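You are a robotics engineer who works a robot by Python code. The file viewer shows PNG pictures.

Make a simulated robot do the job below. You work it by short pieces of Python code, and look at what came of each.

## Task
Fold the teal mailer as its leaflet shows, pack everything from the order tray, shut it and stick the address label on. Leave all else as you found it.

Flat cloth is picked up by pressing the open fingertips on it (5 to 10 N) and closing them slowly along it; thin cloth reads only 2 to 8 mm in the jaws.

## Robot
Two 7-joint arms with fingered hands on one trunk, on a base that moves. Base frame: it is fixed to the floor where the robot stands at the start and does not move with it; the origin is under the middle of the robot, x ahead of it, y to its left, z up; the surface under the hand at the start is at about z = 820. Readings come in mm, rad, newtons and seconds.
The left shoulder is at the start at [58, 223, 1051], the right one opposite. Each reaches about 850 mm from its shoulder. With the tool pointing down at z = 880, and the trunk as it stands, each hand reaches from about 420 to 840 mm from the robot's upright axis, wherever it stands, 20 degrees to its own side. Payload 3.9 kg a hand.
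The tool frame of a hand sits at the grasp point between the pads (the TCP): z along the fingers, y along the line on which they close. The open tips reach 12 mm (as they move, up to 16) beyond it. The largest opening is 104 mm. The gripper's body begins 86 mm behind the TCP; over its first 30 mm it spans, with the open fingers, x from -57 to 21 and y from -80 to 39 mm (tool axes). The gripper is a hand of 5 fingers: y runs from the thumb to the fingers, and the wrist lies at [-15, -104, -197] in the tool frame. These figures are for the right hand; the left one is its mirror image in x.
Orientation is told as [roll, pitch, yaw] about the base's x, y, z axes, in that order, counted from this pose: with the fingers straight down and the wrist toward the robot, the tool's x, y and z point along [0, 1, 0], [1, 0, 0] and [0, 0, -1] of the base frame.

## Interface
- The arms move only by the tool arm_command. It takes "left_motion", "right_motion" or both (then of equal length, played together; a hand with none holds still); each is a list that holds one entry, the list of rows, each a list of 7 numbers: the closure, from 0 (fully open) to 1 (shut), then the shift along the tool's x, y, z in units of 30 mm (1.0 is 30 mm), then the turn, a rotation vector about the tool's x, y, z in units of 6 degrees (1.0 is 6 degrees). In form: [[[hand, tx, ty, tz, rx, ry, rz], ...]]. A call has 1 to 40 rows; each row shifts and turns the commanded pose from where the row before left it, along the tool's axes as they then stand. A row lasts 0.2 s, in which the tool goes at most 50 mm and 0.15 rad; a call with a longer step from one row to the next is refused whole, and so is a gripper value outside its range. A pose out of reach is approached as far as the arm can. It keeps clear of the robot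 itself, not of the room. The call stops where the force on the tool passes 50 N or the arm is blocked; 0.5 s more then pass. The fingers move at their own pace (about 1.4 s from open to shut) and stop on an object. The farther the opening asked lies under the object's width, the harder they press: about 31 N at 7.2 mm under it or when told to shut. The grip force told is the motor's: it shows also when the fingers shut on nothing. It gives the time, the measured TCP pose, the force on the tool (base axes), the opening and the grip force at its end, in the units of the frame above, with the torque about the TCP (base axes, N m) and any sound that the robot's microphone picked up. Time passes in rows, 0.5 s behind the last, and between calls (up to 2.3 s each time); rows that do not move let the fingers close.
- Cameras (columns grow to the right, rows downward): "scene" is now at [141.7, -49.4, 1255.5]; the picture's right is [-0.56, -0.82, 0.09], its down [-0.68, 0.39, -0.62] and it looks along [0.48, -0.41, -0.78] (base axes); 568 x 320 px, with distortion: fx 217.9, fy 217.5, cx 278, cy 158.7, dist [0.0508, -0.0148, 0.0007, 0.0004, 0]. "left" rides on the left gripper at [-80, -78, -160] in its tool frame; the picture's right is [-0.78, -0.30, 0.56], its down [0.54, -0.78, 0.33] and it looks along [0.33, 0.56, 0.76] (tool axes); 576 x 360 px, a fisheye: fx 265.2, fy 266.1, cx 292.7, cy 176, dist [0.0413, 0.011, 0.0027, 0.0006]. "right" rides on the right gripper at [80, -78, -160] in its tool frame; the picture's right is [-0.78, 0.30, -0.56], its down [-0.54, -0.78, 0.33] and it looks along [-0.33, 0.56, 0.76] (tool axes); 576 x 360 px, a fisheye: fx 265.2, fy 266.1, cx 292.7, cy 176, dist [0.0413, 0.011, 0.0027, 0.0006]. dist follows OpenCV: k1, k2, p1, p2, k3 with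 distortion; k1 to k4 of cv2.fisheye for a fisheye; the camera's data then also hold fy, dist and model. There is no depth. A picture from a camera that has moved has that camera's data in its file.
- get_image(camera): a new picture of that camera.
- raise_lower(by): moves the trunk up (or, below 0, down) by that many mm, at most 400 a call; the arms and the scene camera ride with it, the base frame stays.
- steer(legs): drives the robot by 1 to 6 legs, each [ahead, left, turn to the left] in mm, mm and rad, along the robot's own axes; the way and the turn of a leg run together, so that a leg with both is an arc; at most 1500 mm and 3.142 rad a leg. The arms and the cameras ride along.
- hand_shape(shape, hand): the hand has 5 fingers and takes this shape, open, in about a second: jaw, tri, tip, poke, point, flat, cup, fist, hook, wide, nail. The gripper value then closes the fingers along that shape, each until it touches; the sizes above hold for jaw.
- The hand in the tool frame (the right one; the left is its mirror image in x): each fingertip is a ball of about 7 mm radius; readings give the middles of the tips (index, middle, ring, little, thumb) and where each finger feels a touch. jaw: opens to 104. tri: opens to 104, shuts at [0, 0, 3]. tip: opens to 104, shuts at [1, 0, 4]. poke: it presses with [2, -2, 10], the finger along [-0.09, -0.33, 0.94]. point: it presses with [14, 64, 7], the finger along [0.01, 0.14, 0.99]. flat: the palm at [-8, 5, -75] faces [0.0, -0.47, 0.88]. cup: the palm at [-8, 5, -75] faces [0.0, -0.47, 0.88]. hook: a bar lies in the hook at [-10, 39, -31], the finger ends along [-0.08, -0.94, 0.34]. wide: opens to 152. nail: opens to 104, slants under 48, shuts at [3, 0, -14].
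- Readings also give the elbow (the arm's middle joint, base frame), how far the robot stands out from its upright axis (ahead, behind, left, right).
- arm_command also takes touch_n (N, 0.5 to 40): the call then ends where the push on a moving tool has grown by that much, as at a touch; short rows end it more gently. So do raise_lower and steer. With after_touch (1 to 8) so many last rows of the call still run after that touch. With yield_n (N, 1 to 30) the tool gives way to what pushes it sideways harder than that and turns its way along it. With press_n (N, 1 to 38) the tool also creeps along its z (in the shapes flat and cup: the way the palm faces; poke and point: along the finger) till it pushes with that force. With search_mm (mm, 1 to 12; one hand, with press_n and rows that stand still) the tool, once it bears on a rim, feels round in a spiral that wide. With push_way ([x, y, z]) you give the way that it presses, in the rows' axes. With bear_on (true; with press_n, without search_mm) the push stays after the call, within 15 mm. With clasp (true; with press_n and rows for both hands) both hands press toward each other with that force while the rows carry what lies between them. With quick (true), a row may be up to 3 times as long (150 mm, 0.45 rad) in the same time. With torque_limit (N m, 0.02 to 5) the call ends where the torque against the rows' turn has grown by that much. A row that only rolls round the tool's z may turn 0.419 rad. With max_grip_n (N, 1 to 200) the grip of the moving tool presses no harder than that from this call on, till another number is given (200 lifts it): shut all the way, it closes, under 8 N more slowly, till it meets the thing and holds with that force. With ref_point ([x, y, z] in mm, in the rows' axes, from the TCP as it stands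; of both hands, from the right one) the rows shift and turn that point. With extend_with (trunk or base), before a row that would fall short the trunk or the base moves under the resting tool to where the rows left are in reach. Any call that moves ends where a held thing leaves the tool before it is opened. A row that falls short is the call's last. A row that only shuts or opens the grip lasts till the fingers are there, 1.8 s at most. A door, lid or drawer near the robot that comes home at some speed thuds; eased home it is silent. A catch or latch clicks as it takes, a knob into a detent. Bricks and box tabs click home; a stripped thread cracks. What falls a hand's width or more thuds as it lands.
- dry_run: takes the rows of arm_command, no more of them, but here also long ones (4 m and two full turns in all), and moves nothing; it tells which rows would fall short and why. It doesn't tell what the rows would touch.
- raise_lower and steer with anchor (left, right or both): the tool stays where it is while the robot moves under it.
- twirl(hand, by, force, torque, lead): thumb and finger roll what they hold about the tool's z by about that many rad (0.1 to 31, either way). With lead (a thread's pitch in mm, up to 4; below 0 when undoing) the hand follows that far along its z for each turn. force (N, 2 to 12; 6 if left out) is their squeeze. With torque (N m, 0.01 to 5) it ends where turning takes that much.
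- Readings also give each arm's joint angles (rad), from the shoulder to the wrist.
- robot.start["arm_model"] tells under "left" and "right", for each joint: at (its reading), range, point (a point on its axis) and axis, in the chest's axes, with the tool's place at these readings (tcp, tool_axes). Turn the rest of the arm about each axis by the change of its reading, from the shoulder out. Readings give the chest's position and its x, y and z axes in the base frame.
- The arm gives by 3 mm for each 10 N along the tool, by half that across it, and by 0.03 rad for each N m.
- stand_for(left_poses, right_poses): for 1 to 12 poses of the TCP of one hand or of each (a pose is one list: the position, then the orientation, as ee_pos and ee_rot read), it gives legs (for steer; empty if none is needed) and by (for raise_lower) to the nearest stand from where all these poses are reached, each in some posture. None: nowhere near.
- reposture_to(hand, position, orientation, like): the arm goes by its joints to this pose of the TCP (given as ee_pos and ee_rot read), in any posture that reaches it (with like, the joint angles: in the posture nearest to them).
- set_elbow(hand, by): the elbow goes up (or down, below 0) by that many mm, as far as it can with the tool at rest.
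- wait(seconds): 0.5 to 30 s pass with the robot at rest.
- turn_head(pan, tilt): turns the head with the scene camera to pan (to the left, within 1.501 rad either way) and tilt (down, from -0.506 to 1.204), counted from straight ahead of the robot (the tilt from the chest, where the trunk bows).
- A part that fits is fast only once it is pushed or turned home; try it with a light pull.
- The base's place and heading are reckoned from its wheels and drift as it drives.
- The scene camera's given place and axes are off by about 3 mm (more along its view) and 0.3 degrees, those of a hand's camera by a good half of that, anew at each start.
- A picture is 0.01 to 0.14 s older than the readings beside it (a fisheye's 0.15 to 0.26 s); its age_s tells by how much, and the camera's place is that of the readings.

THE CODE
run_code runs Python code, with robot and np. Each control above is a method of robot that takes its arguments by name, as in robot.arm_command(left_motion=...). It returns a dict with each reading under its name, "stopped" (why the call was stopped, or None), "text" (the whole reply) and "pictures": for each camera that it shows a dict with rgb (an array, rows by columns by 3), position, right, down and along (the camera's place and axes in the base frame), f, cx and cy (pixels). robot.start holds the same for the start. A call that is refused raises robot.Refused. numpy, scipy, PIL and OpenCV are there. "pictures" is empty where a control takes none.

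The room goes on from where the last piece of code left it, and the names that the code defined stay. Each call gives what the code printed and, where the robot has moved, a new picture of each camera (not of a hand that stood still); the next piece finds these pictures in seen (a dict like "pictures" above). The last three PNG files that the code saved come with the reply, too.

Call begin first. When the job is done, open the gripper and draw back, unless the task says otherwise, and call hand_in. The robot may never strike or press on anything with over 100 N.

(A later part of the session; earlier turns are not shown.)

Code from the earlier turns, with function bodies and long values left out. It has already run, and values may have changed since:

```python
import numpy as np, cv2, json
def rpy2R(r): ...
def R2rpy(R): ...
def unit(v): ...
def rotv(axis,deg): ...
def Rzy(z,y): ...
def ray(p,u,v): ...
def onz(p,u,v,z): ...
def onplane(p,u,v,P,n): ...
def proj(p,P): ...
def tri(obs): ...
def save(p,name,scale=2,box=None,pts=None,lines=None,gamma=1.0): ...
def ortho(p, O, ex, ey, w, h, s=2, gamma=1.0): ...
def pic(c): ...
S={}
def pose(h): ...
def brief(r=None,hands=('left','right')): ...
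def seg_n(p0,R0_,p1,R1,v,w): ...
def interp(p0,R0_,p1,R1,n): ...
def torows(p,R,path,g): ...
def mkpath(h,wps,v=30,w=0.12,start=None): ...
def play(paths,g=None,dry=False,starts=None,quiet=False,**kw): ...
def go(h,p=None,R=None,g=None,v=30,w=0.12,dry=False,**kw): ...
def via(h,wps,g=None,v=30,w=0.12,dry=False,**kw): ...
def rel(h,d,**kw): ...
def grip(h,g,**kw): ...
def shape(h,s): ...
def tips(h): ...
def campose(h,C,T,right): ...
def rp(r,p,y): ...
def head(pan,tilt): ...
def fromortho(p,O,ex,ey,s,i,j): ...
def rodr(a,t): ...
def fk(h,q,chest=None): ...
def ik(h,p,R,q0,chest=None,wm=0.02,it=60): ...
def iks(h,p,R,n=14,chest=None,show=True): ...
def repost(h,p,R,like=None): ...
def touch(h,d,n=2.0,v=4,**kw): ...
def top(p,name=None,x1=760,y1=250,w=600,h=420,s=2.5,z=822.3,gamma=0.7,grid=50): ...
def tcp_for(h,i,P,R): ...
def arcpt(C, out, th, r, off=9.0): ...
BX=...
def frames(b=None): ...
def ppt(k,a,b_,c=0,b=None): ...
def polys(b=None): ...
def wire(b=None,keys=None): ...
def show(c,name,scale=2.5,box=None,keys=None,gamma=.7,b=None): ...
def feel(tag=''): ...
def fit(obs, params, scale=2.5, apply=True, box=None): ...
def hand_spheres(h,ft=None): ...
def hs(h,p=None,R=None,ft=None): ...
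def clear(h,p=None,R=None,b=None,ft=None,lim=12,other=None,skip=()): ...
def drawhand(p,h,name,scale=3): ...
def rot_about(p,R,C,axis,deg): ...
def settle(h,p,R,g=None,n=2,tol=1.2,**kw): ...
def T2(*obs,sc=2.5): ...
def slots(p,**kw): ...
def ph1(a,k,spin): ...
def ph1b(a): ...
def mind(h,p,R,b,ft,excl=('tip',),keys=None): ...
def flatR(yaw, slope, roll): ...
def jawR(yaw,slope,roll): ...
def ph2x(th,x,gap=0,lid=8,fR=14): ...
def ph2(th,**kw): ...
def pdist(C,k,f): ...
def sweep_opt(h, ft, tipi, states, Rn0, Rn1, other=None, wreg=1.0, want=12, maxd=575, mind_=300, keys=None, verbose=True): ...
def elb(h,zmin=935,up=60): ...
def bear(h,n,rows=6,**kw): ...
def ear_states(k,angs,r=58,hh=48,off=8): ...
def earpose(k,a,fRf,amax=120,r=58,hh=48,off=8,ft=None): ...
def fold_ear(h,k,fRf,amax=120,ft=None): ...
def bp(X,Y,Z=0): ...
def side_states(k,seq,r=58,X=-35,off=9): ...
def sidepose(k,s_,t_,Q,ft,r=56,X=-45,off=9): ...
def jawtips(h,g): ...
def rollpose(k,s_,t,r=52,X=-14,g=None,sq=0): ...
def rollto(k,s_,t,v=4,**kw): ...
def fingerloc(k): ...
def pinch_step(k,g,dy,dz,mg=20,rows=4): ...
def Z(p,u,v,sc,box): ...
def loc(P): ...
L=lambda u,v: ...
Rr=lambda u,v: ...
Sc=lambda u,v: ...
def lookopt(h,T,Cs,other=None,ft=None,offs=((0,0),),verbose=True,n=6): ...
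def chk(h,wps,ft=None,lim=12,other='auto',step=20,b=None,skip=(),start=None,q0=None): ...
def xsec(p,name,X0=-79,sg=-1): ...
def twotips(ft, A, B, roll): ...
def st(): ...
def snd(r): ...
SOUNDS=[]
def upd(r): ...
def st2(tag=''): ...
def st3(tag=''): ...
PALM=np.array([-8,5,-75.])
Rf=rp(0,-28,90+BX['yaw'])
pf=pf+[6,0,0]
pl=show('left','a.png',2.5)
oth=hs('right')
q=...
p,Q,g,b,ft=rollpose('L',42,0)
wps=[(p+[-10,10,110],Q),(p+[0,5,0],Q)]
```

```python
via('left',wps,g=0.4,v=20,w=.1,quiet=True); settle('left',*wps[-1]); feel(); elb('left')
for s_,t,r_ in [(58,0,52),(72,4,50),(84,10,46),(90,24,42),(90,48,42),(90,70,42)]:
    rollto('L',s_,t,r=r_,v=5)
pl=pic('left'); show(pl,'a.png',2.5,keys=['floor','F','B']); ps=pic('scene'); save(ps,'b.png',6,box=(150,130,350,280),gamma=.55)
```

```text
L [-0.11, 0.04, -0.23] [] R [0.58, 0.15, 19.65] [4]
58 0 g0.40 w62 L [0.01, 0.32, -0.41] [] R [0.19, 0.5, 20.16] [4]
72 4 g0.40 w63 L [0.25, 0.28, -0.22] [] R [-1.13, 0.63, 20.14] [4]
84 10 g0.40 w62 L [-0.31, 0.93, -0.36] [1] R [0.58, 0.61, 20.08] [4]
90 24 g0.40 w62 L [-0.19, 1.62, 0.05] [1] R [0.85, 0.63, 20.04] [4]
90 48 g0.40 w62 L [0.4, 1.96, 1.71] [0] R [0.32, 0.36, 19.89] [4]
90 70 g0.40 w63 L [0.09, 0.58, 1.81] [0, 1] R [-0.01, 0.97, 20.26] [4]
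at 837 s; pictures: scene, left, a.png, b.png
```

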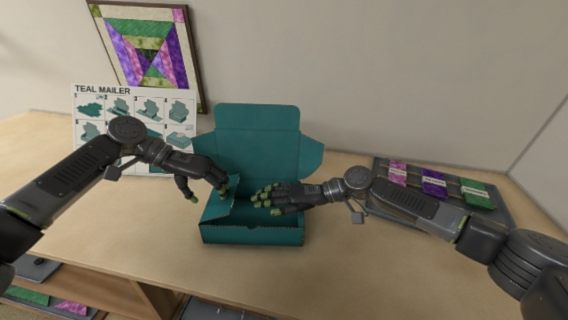

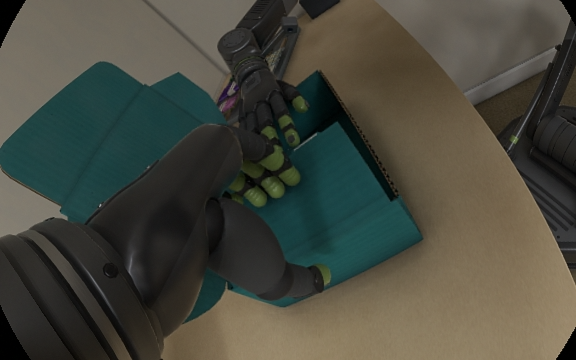

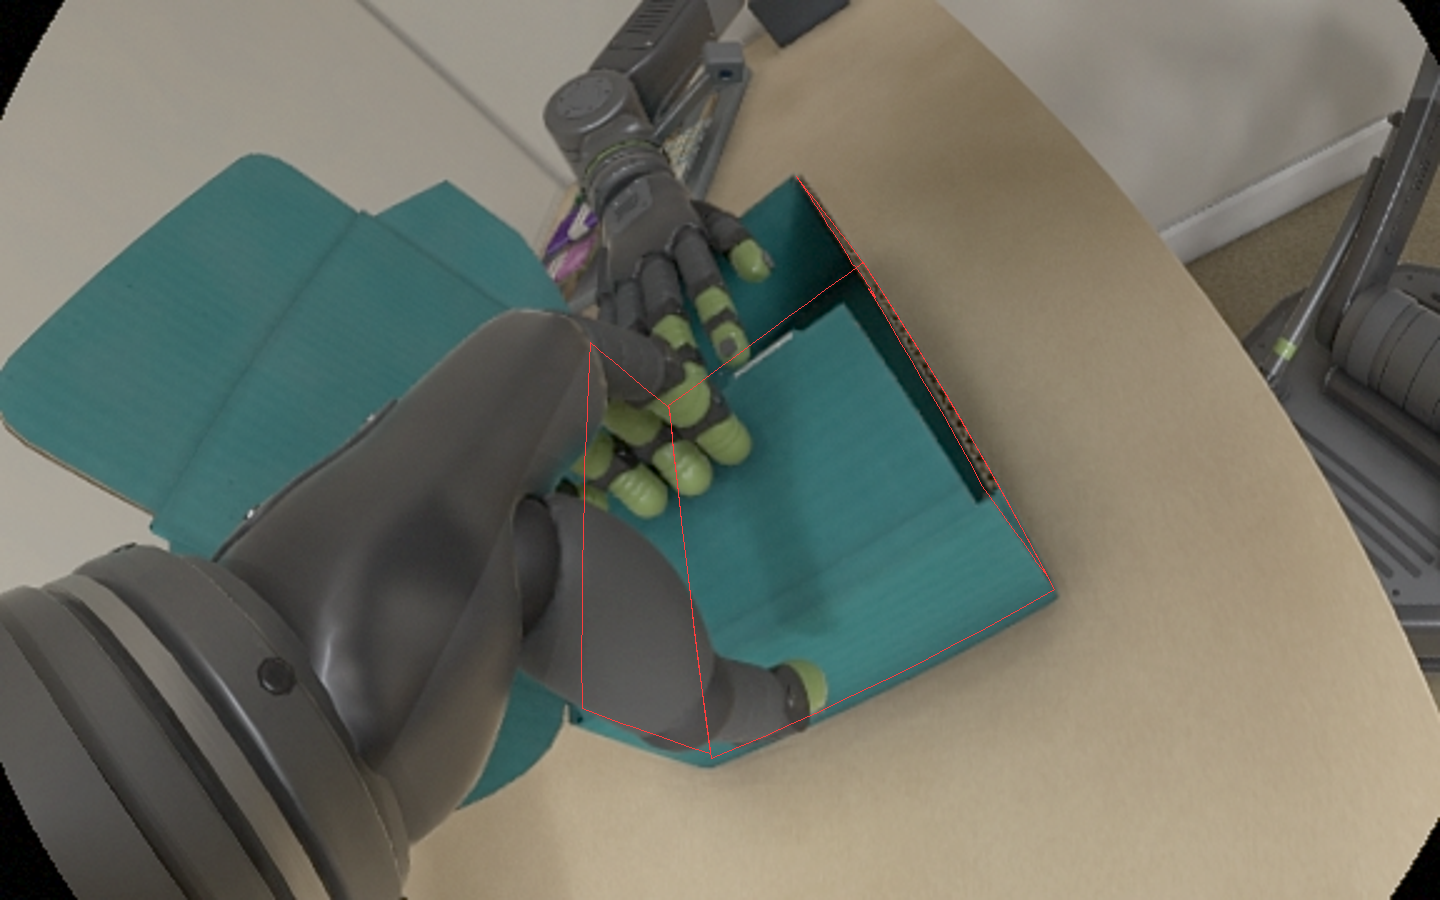

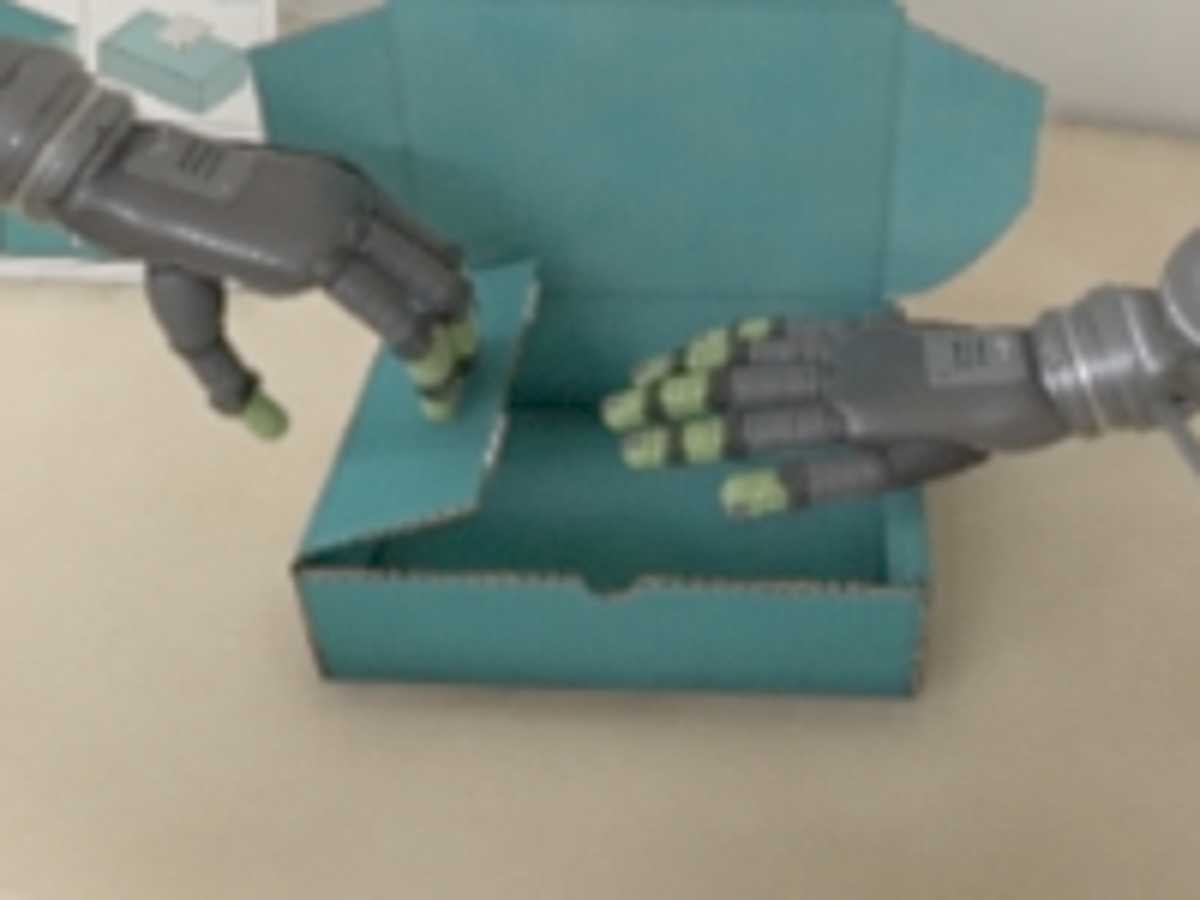

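```python
for s_,t,r_ in [(90,90,45),(90,104,48),(90,118,50),(90,132,52),(90,146,54)]:
    r=rollto('L',s_,t,r=r_,v=4,max_grip_n=12); print('    ',fingerloc('L'))
pl=pic('left'); save(pl,'a.png',5,box=(250,110,470,340),gamma=.5); ps=pic('scene'); save(ps,'b.png',6,box=(150,130,350,280),gamma=.55)
pr=pic('right'); save(pr,'c.png',6,box=(200,10,400,190),gamma=.5)
```

```text
90 90 g0.40 w63 L [-0.48, 0.7, 2.08] [1] R [0.96, 1.25, 19.68] [4]
     [(52.8, 89.9), (54.0, 90.2), (-21.4, 70.6)]
90 104 g0.48 w55 L [0.4, 0.26, 2.01] [1, 4] R [0.6, 1.0, 19.44] [4]
     [(54.5, 77.4), (55.5, 78.3), (-11.7, 60.6)]
90 118 g0.48 w54 L [-0.12, -0.03, 1.68] [0, 1, 4] R [0.88, 1.13, 20.03] [4]
     [(55.1, 63.0), (57.5, 64.5), (-12.1, 50.8)]
90 132 g0.53 w48 L [-0.14, 1.37, 3.69] [0, 1, 2, 4] R [1.05, 0.95, 19.95] [4]
     [(50.1, 49.6), (50.5, 50.8), (-12.9, 42.0)]
90 146 g0.60 w43 L [0.88, 3.07, 3.25] [0, 1, 4] R [-0.96, 0.98, 19.27] [4]
     [(41.3, 38.3), (42.4, 39.1), (-11.7, 37.1)]
at 847 s; pictures: scene, left, a.png, b.png, c.png
```

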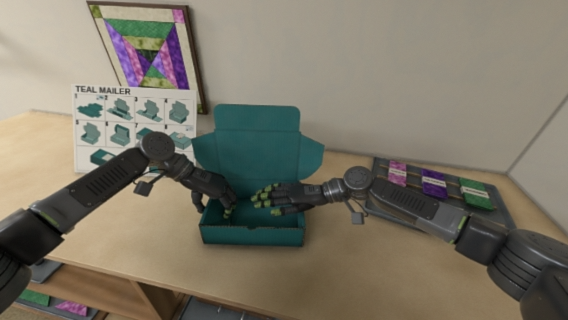

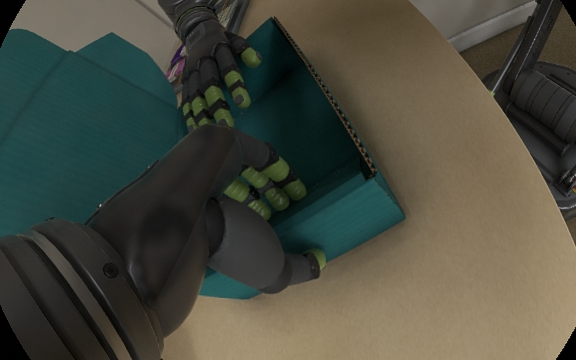

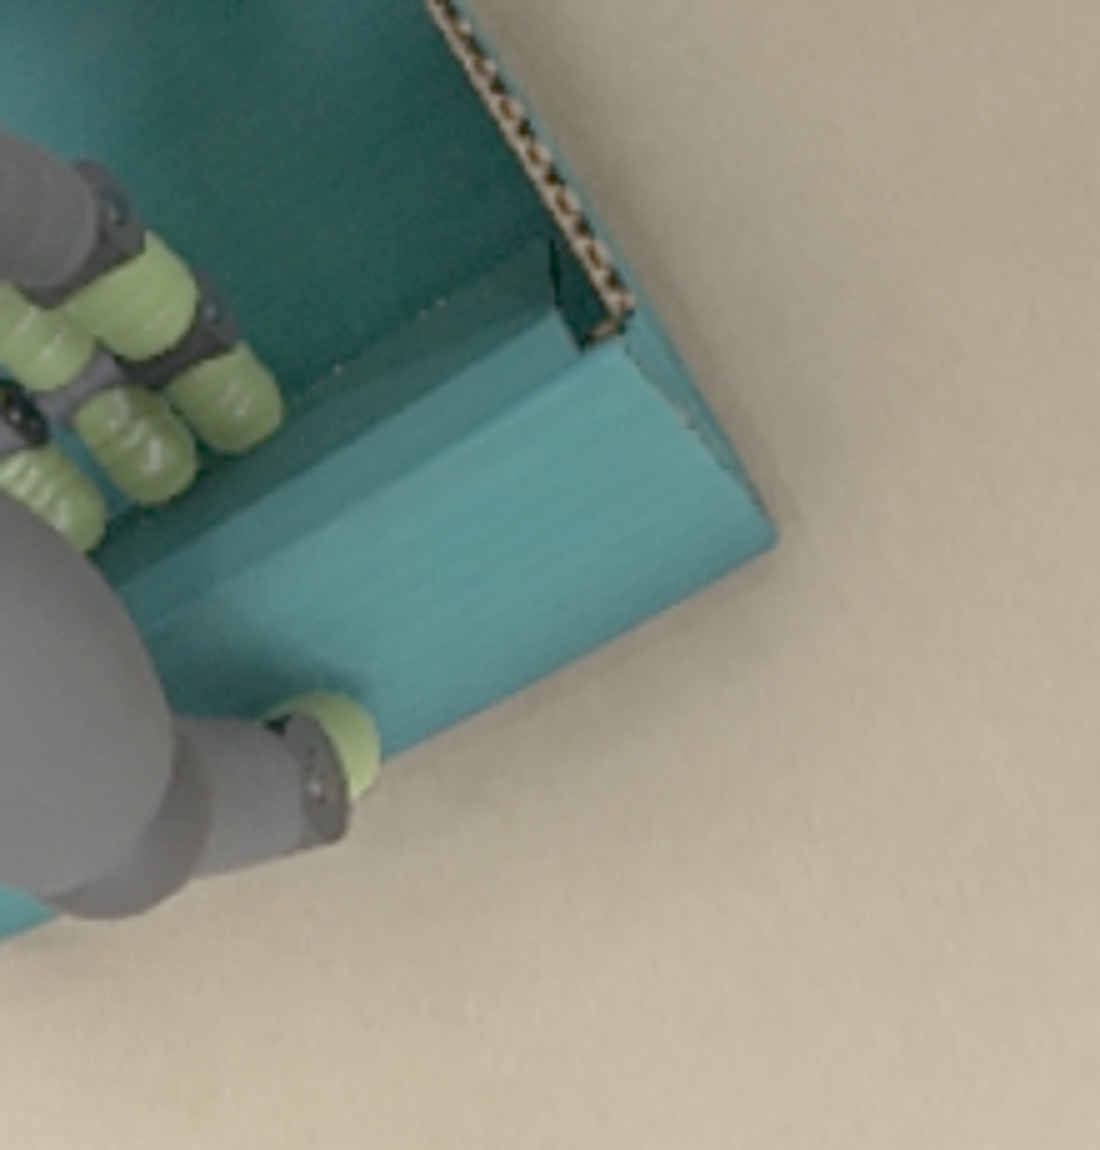

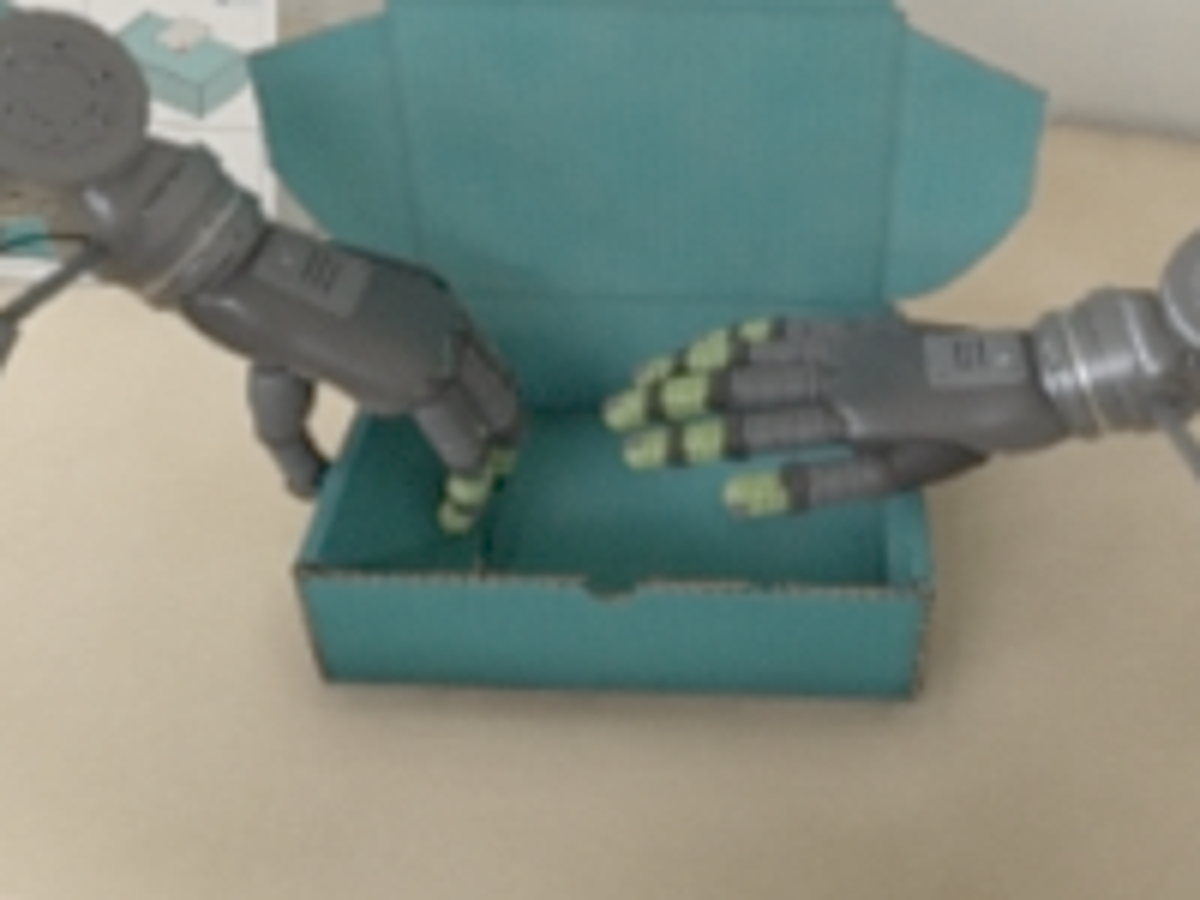

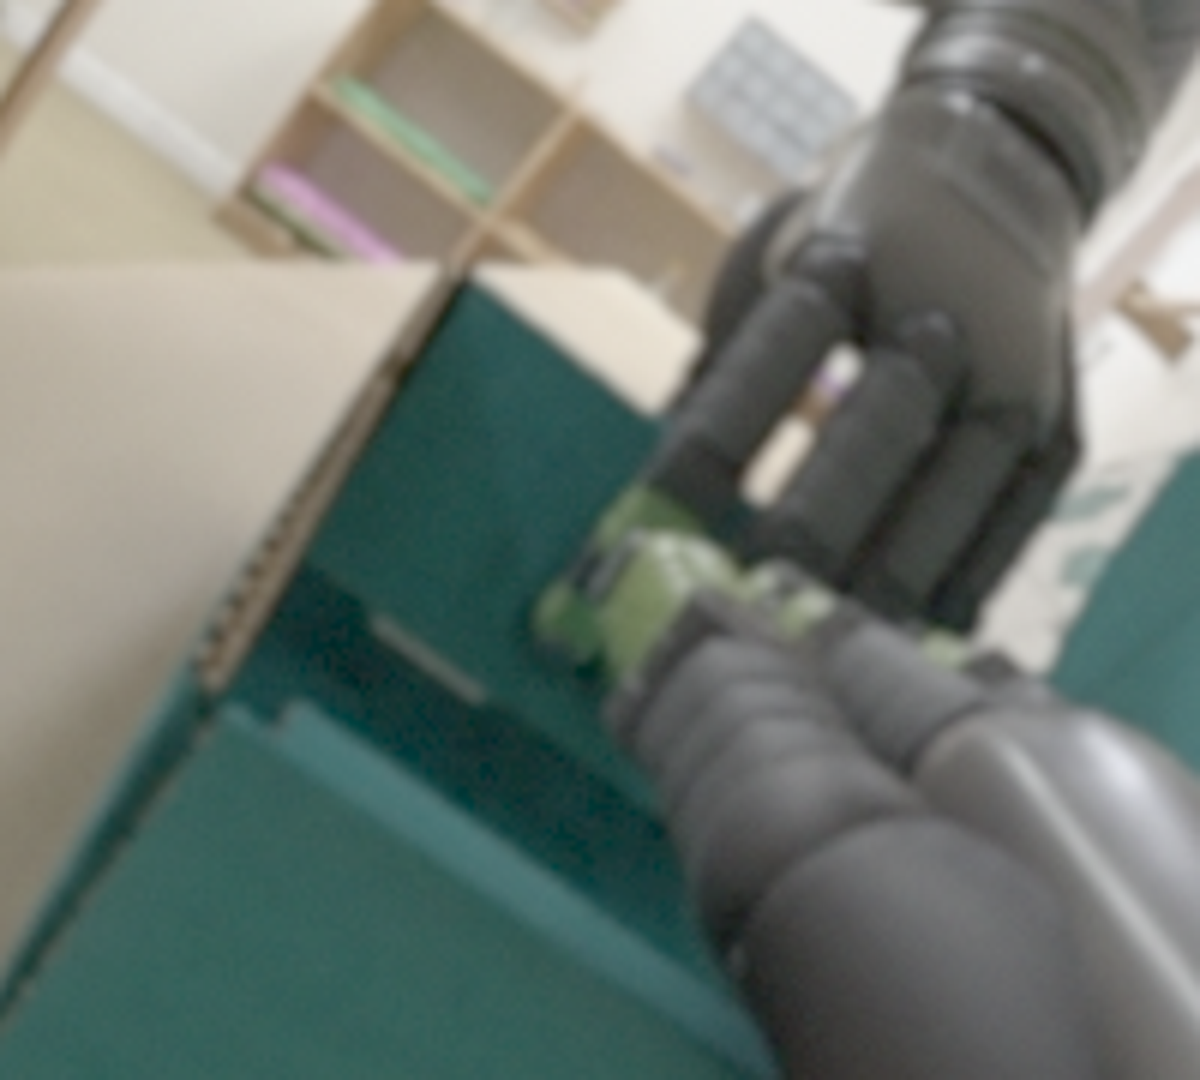

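```python
n0=len(SOUNDS)
for g,dy,dz in [(0.70,6,-9),(0.80,5.3,-7),(0.90,5.3,-4),(1.0,2,0)]:
    r=pinch_step('L',g,dy,dz,mg=20,rows=4)
pl=pic('left'); save(pl,'a.png',5,box=(250,110,470,340),gamma=.5)
pr=pic('right'); save(pr,'c.png',6,box=(200,10,400,190),gamma=.5)
```

```text
g0.70 w32.6 grip 9.6 L [1.02, 3.07, 2.29] [0, 1, 4] R [0.1, 1.24, 19.28] [4]
     [(31.2, 29.3), (31.2, 30.8), (-12.2, 28.2)]
g0.80 w24.6 grip 14.2 L [-0.14, 2.85, 9.36] [0, 1, 2, 4] R [0.82, 0.62, 20.21] [4]
     [(25.0, 27.0), (26.2, 27.3), (-8.7, 25.7)]
g0.90 w22.9 grip 19.9 L [-1.26, -2.27, 14.55] [0, 1, 2, 4] R [2.01, 1.96, 19.56] [4]
     [(23.8, 27.7), (22.3, 27.9), (-10.6, 25.7)]
g1.00 w22.9 grip 20.0 L [-1.71, -3.86, 13.68] [0, 1, 2, 4] R [1.28, 1.56, 19.14] [4]
     [(23.5, 27.7), (22.0, 27.9), (-10.2, 26.6)]
at 855 s; pictures: scene, left, a.png, c.png
```

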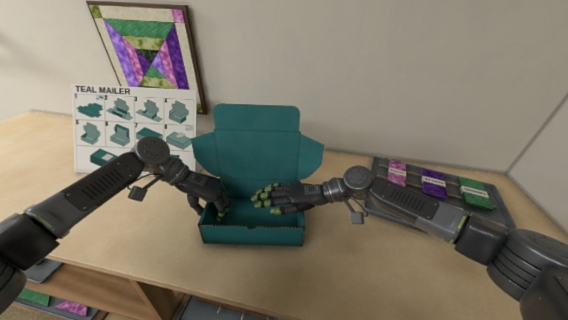

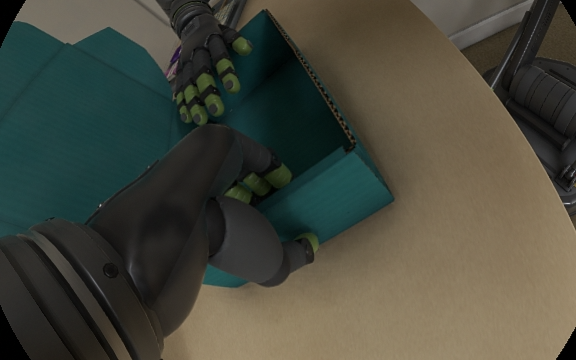

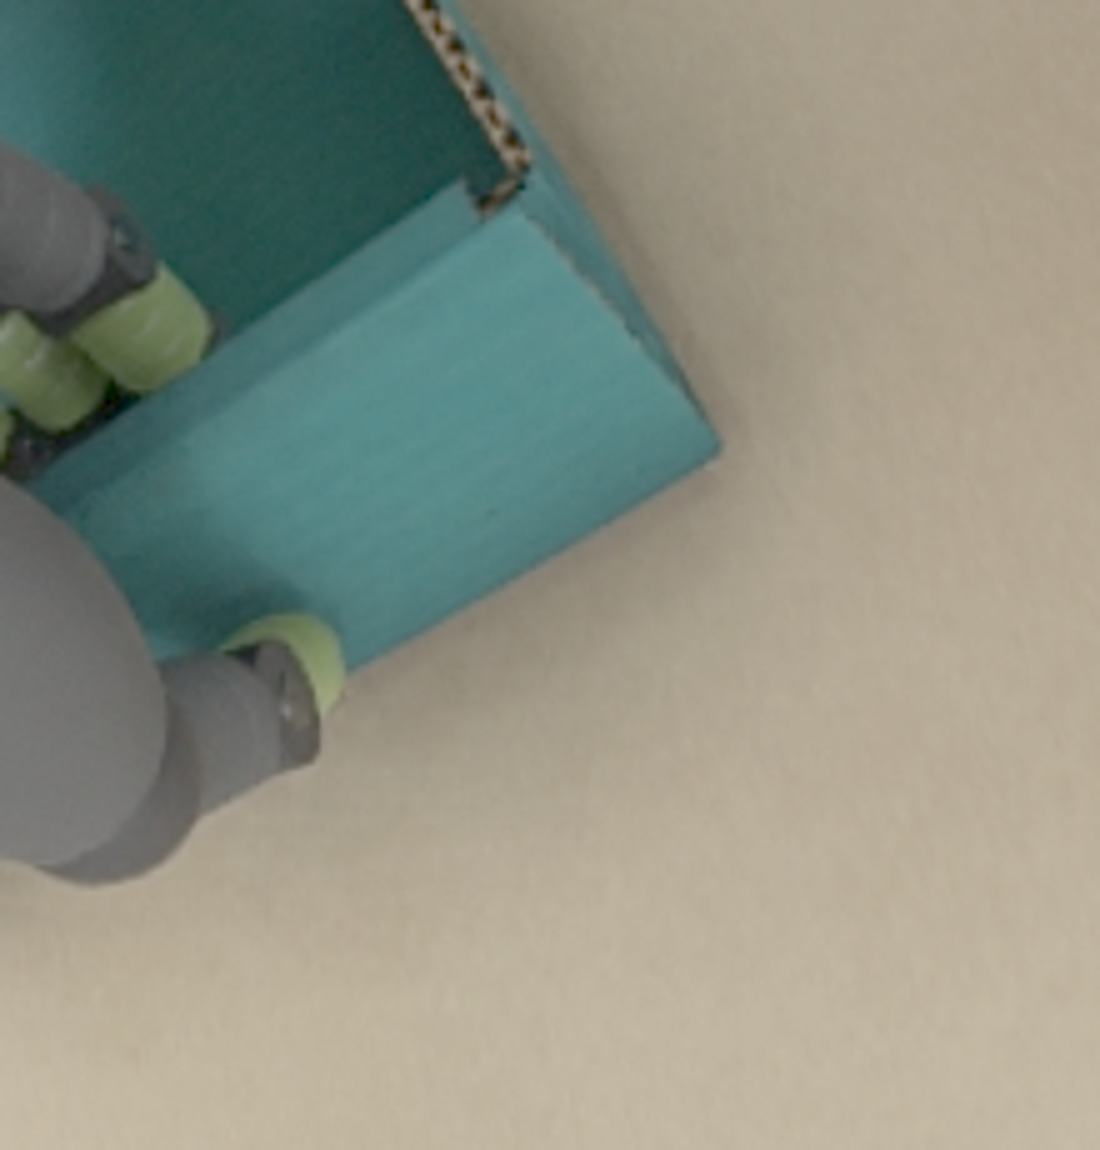

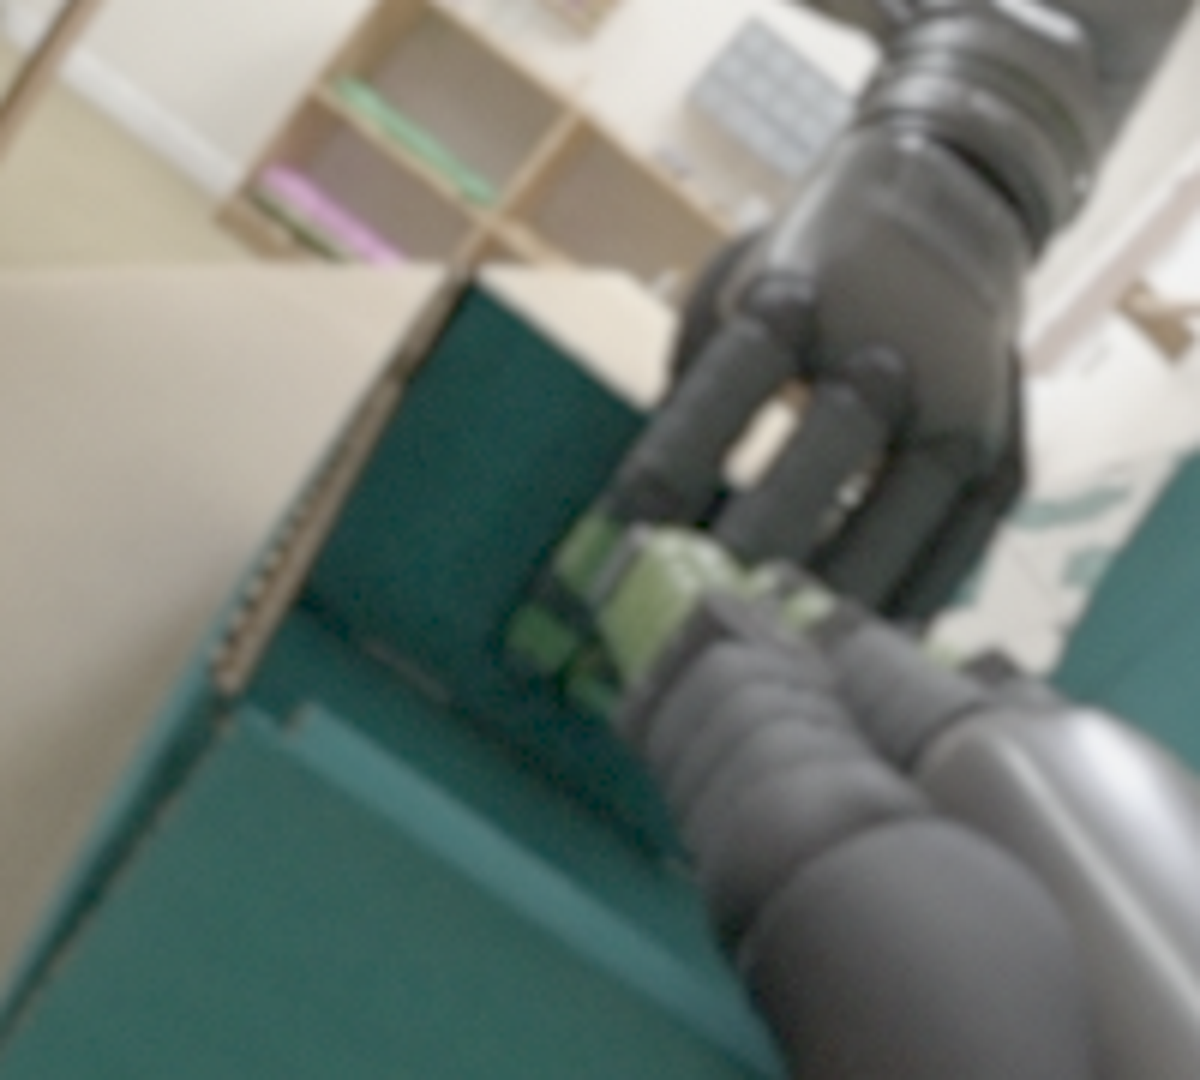

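```python
r=pinch_step('L',1.0,0,7,mg=20,rows=4)
r=pinch_step('L',1.0,2,4,mg=24,rows=4)
r=pinch_step('L',1.0,2,1,mg=31,rows=4)
pl=pic('left'); save(pl,'a.png',5,box=(250,110,470,340),gamma=.5)
pr=pic('right'); save(pr,'c.png',6,box=(200,10,400,190),gamma=.5)
```

```text
g1.00 w22.1 grip 20.4 L [-0.71, -4.94, 4.62] [0, 1, 2, 4] R [0.63, 1.55, 19.66] [4]
     [(21.9, 27.6), (20.3, 27.7), (-11.6, 25.6)]
g1.00 w17.0 grip 24.1 L [-0.68, -4.24, -0.15] [0, 1, 2, 4] R [0.53, 2.08, 20.68] [4]
     [(15.7, 26.8), (17.1, 27.7), (-9.7, 26.2)]
g1.00 w10.6 grip 31.3 L [-2.01, -4.12, -0.05] [0, 1, 2, 3, 4] R [-0.19, 0.6, 20.69] [4]
     [(8.6, 29.2), (8.8, 29.9), (-8.8, 30.2)]
at 861 s; pictures: scene, left, a.png, c.png
```

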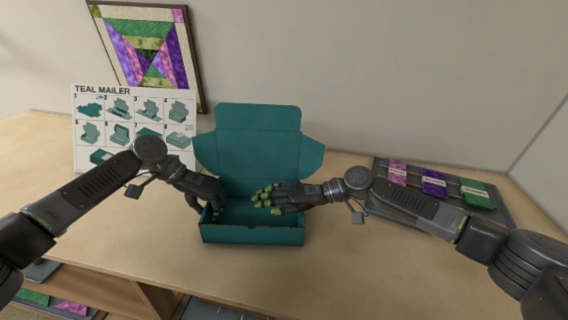

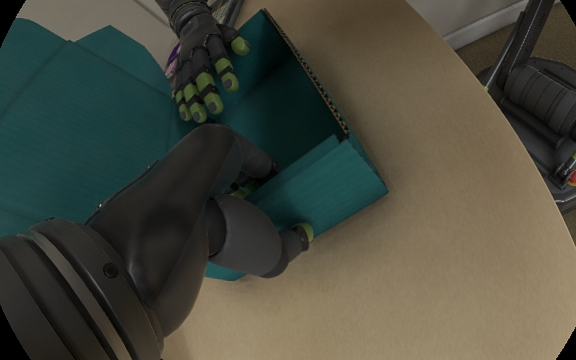

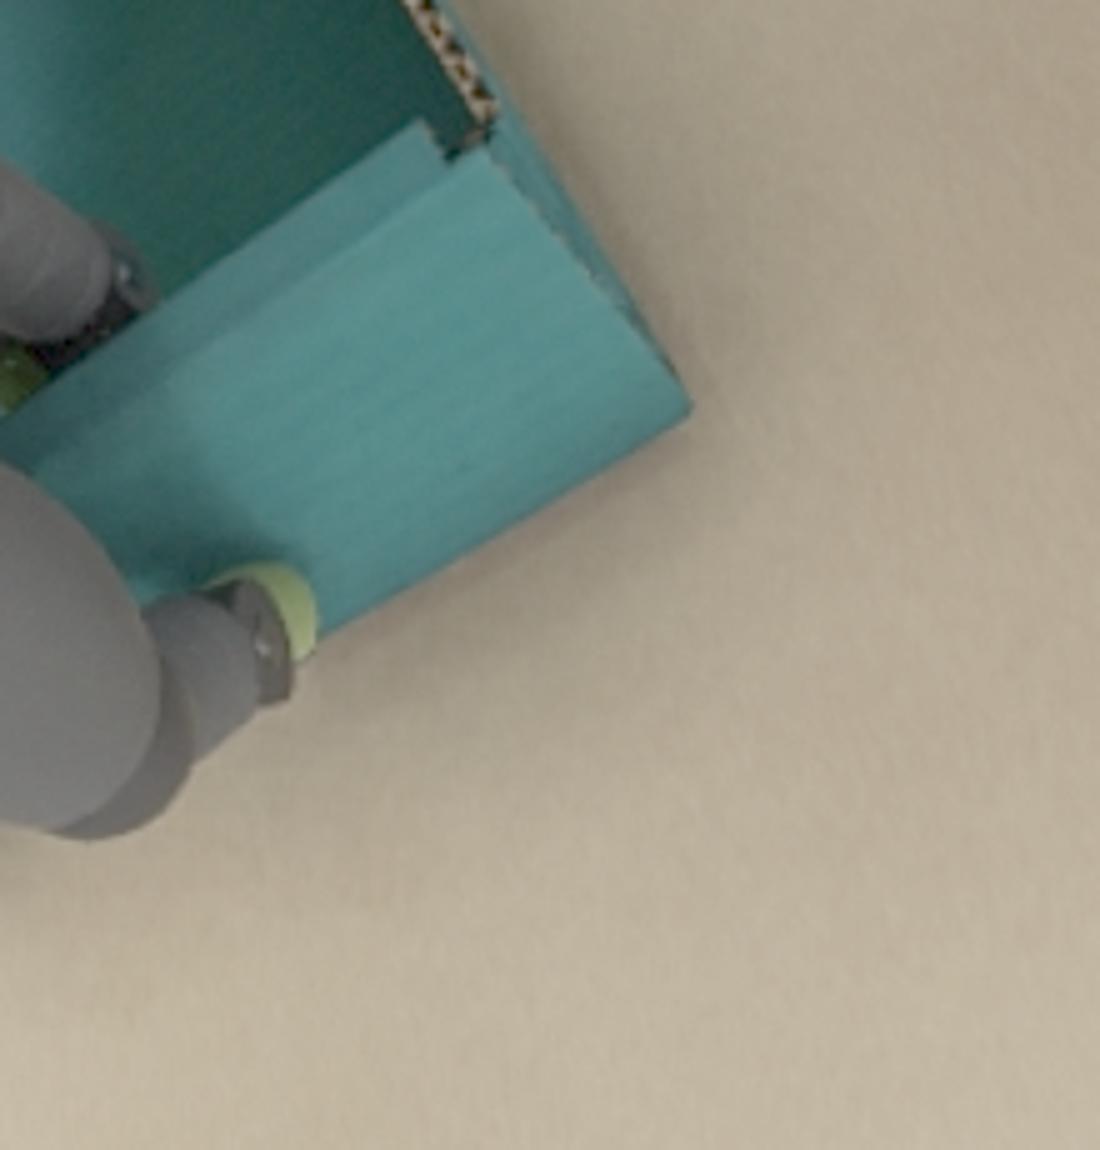

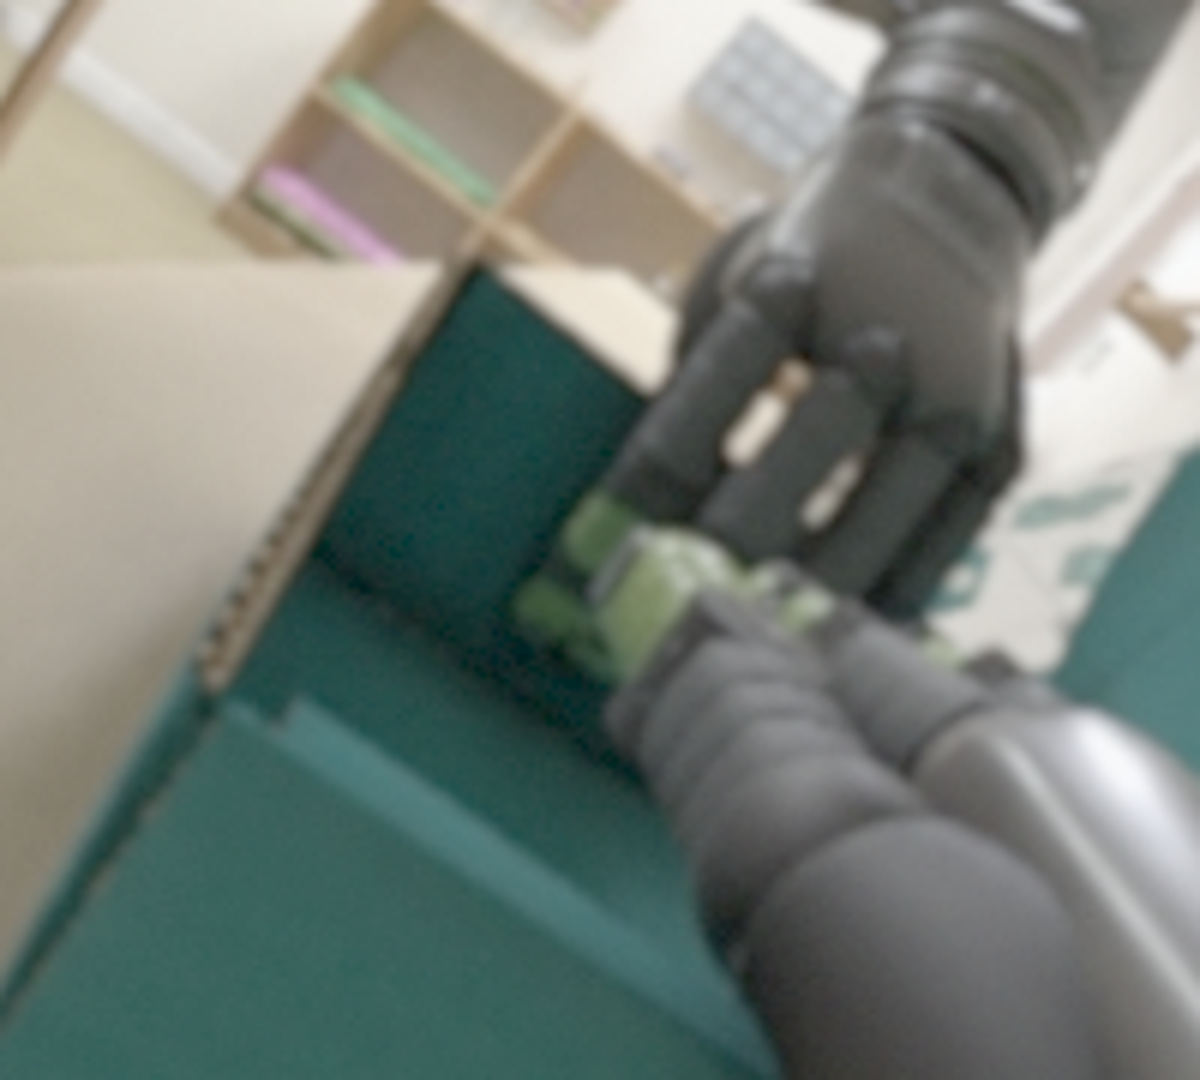

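```python
r=pinch_step('L',1.0,-2,-7,mg=31,rows=4)
r=pinch_step('L',1.0,0,-7,mg=31,rows=4)
r=pinch_step('L',1.0,0,-3,mg=18,rows=4)
r=pinch_step('L',1.0,0,-3,mg=10,rows=4)
pl=pic('left'); save(pl,'a.png',5,box=(250,110,470,340),gamma=.5)
pr=pic('right'); save(pr,'c.png',6,box=(200,10,400,190),gamma=.5)
```

```text
g1.00 w8.3 grip 31.0 L [0.49, 0.14, 6.39] [0, 1, 2, 3, 4] R [1.36, 0.66, 20.59] [4]
     [(6.5, 25.5), (8.2, 25.6), (-10.3, 24.8)]
g1.00 w9.0 grip 31.4 L [-1.64, 2.35, 15.32] [0, 1, 2, 3, 4] R [2.71, -0.04, 19.15] [4]
     [(7.1, 23.5), (8.4, 24.6), (-10.1, 23.7)]
  ♪ heard: click, click
g1.00 w9.8 grip 18.4 L [-1.74, 0.41, 15.22] [0, 1, 2, 3, 4] R [1.89, 0.95, 19.21] [4]
     [(8.9, 21.5), (9.5, 22.6), (-10.3, 22.2)]
    heard: click, click
g1.00 w10.5 grip 9.9 L [-0.85, -0.24, 7.55] [0, 1, 3, 4] R [3.22, 1.11, 19.63] [4]
     [(8.9, 13.4), (9.5, 14.3), (-10.3, 14.2)]
at 869 s; pictures: scene, left, a.png, c.png
```

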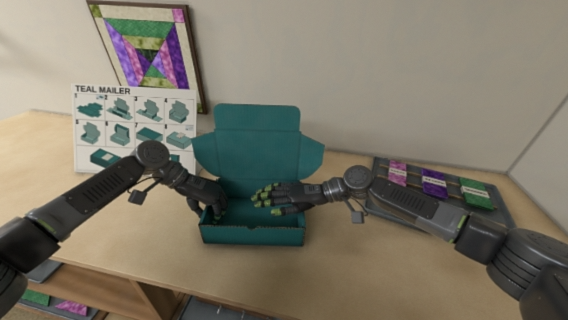

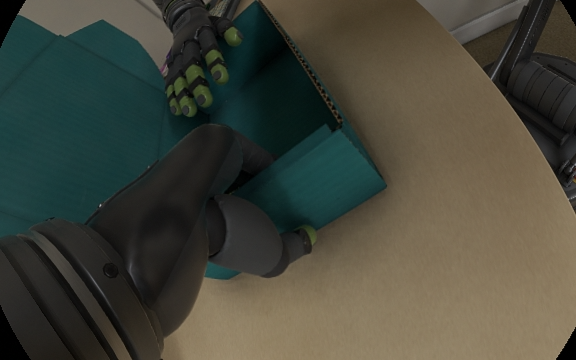

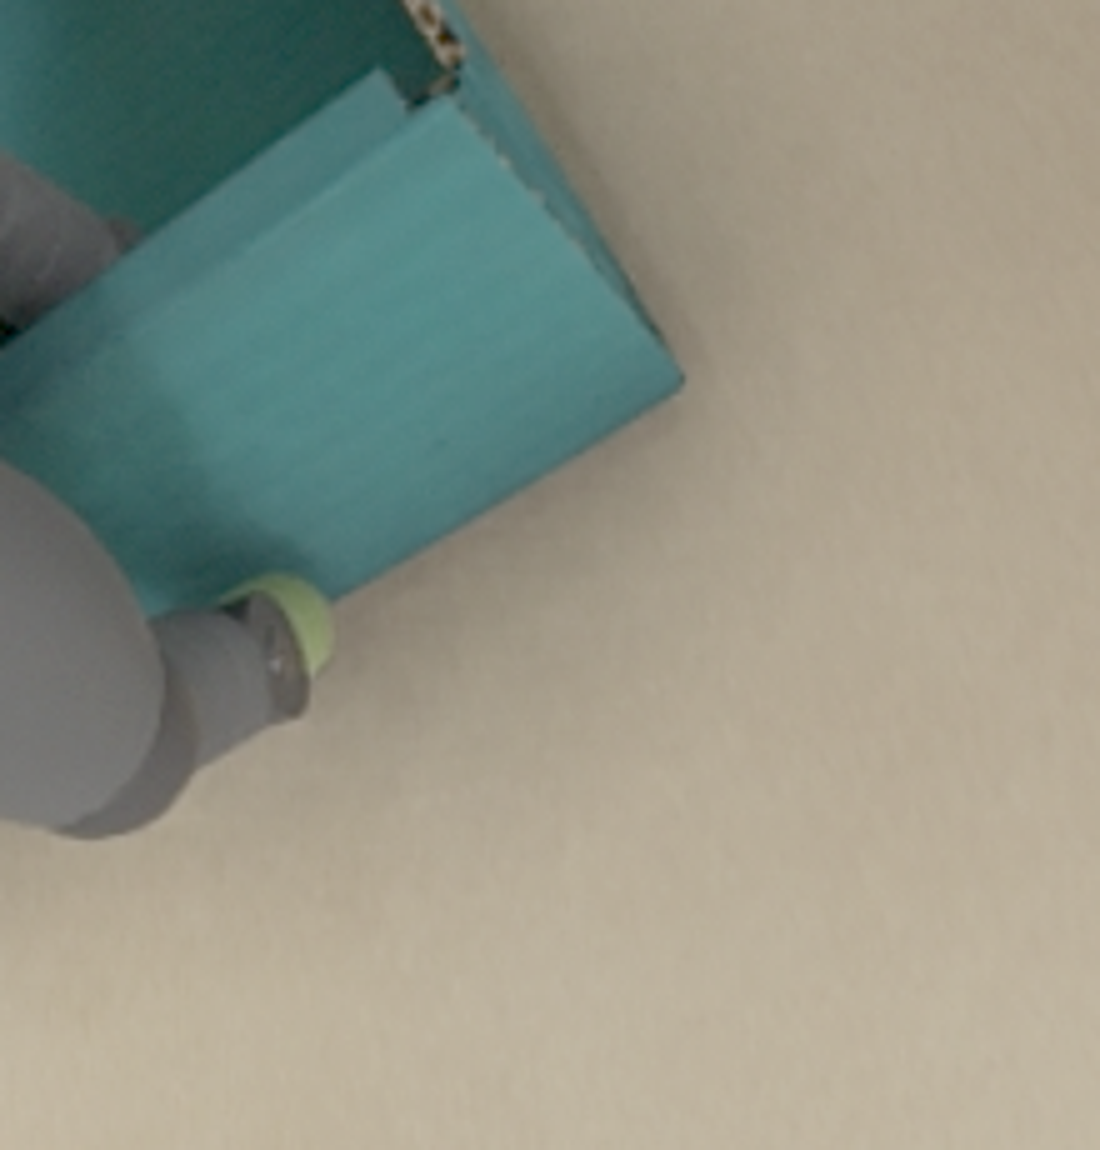

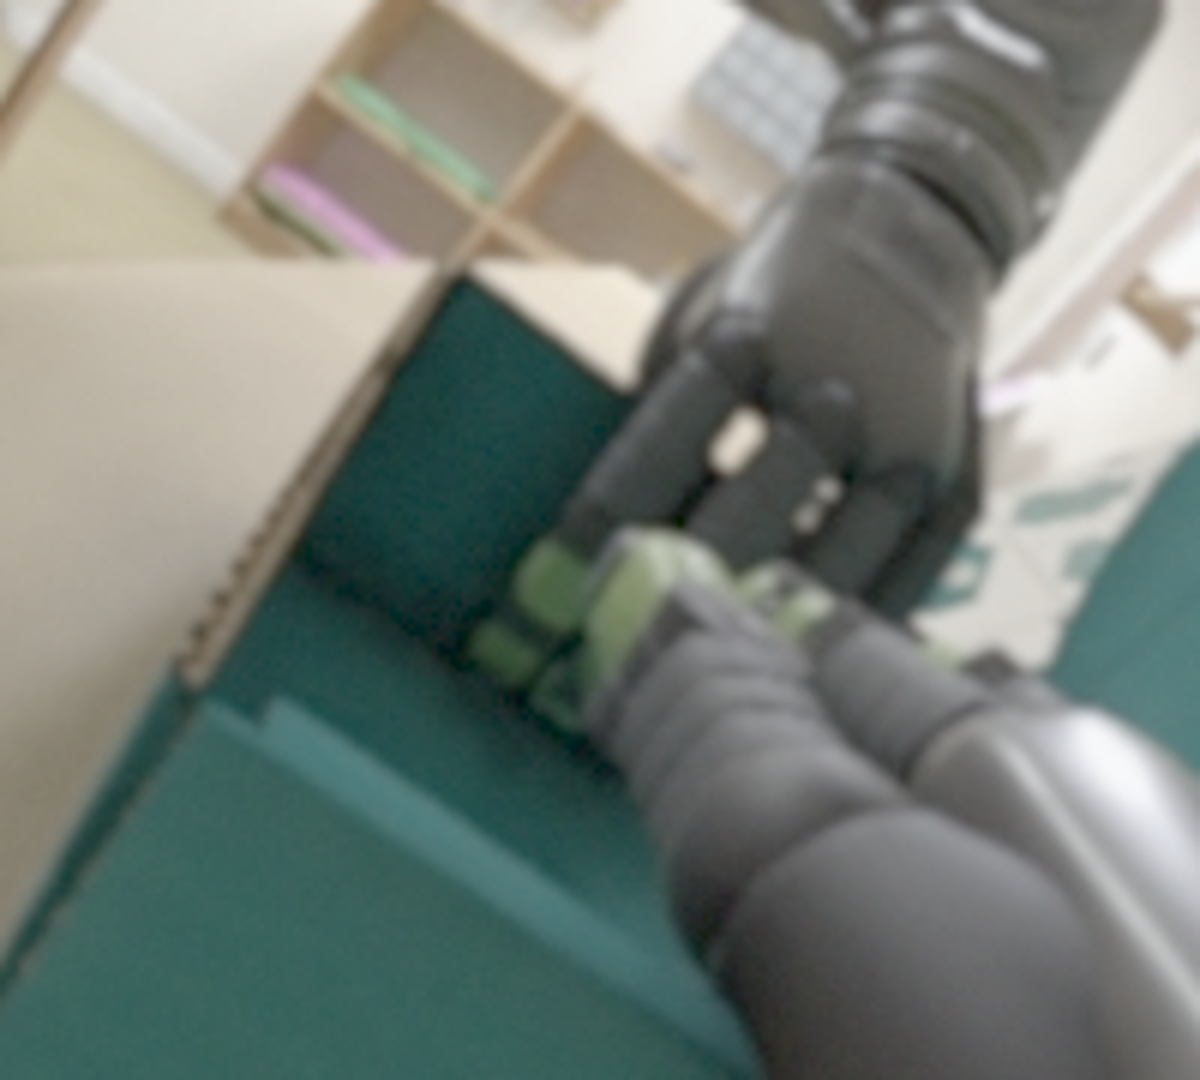

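```python
BX.update(SL=90,tL=88,iL=92,eFL=90,eBL=90,eFR=90,eBR=90)
rel('left',[0,0,6],v=3,quiet=True); grip('left',0.6,quiet=True); feel()
rel('left',[0,0,110],v=20,quiet=True)
rel('right',[0,0,60],v=12,quiet=True); rel('right',[-20,-90,60],v=25,quiet=True)
go('left',bp(-50,90,215),rp(0,0,-75),v=25,quiet=True); feel()
pl=show('left','a.png',2.5,keys=['floor']); ps=pic('scene'); save(ps,'b.png',2.5,gamma=.8); pr=pic('right'); save(pr,'c.png',2.5,gamma=.6)
print(S['right_elbow'],S['left_elbow'])
```

```text
♪ heard: click, click
 L [-0.13, -0.27, 0.05] [] R [-0.12, 0.5, 20.68] [4]
 L [-0.18, -0.07, 0.27] [] R [-0.01, 0.07, -0.22] []
[262.7, -520.8, 1045.8] [369.5, 369.6, 1114.0]
at 880 s; pictures: scene, right, left, a.png, b.png, c.png
```

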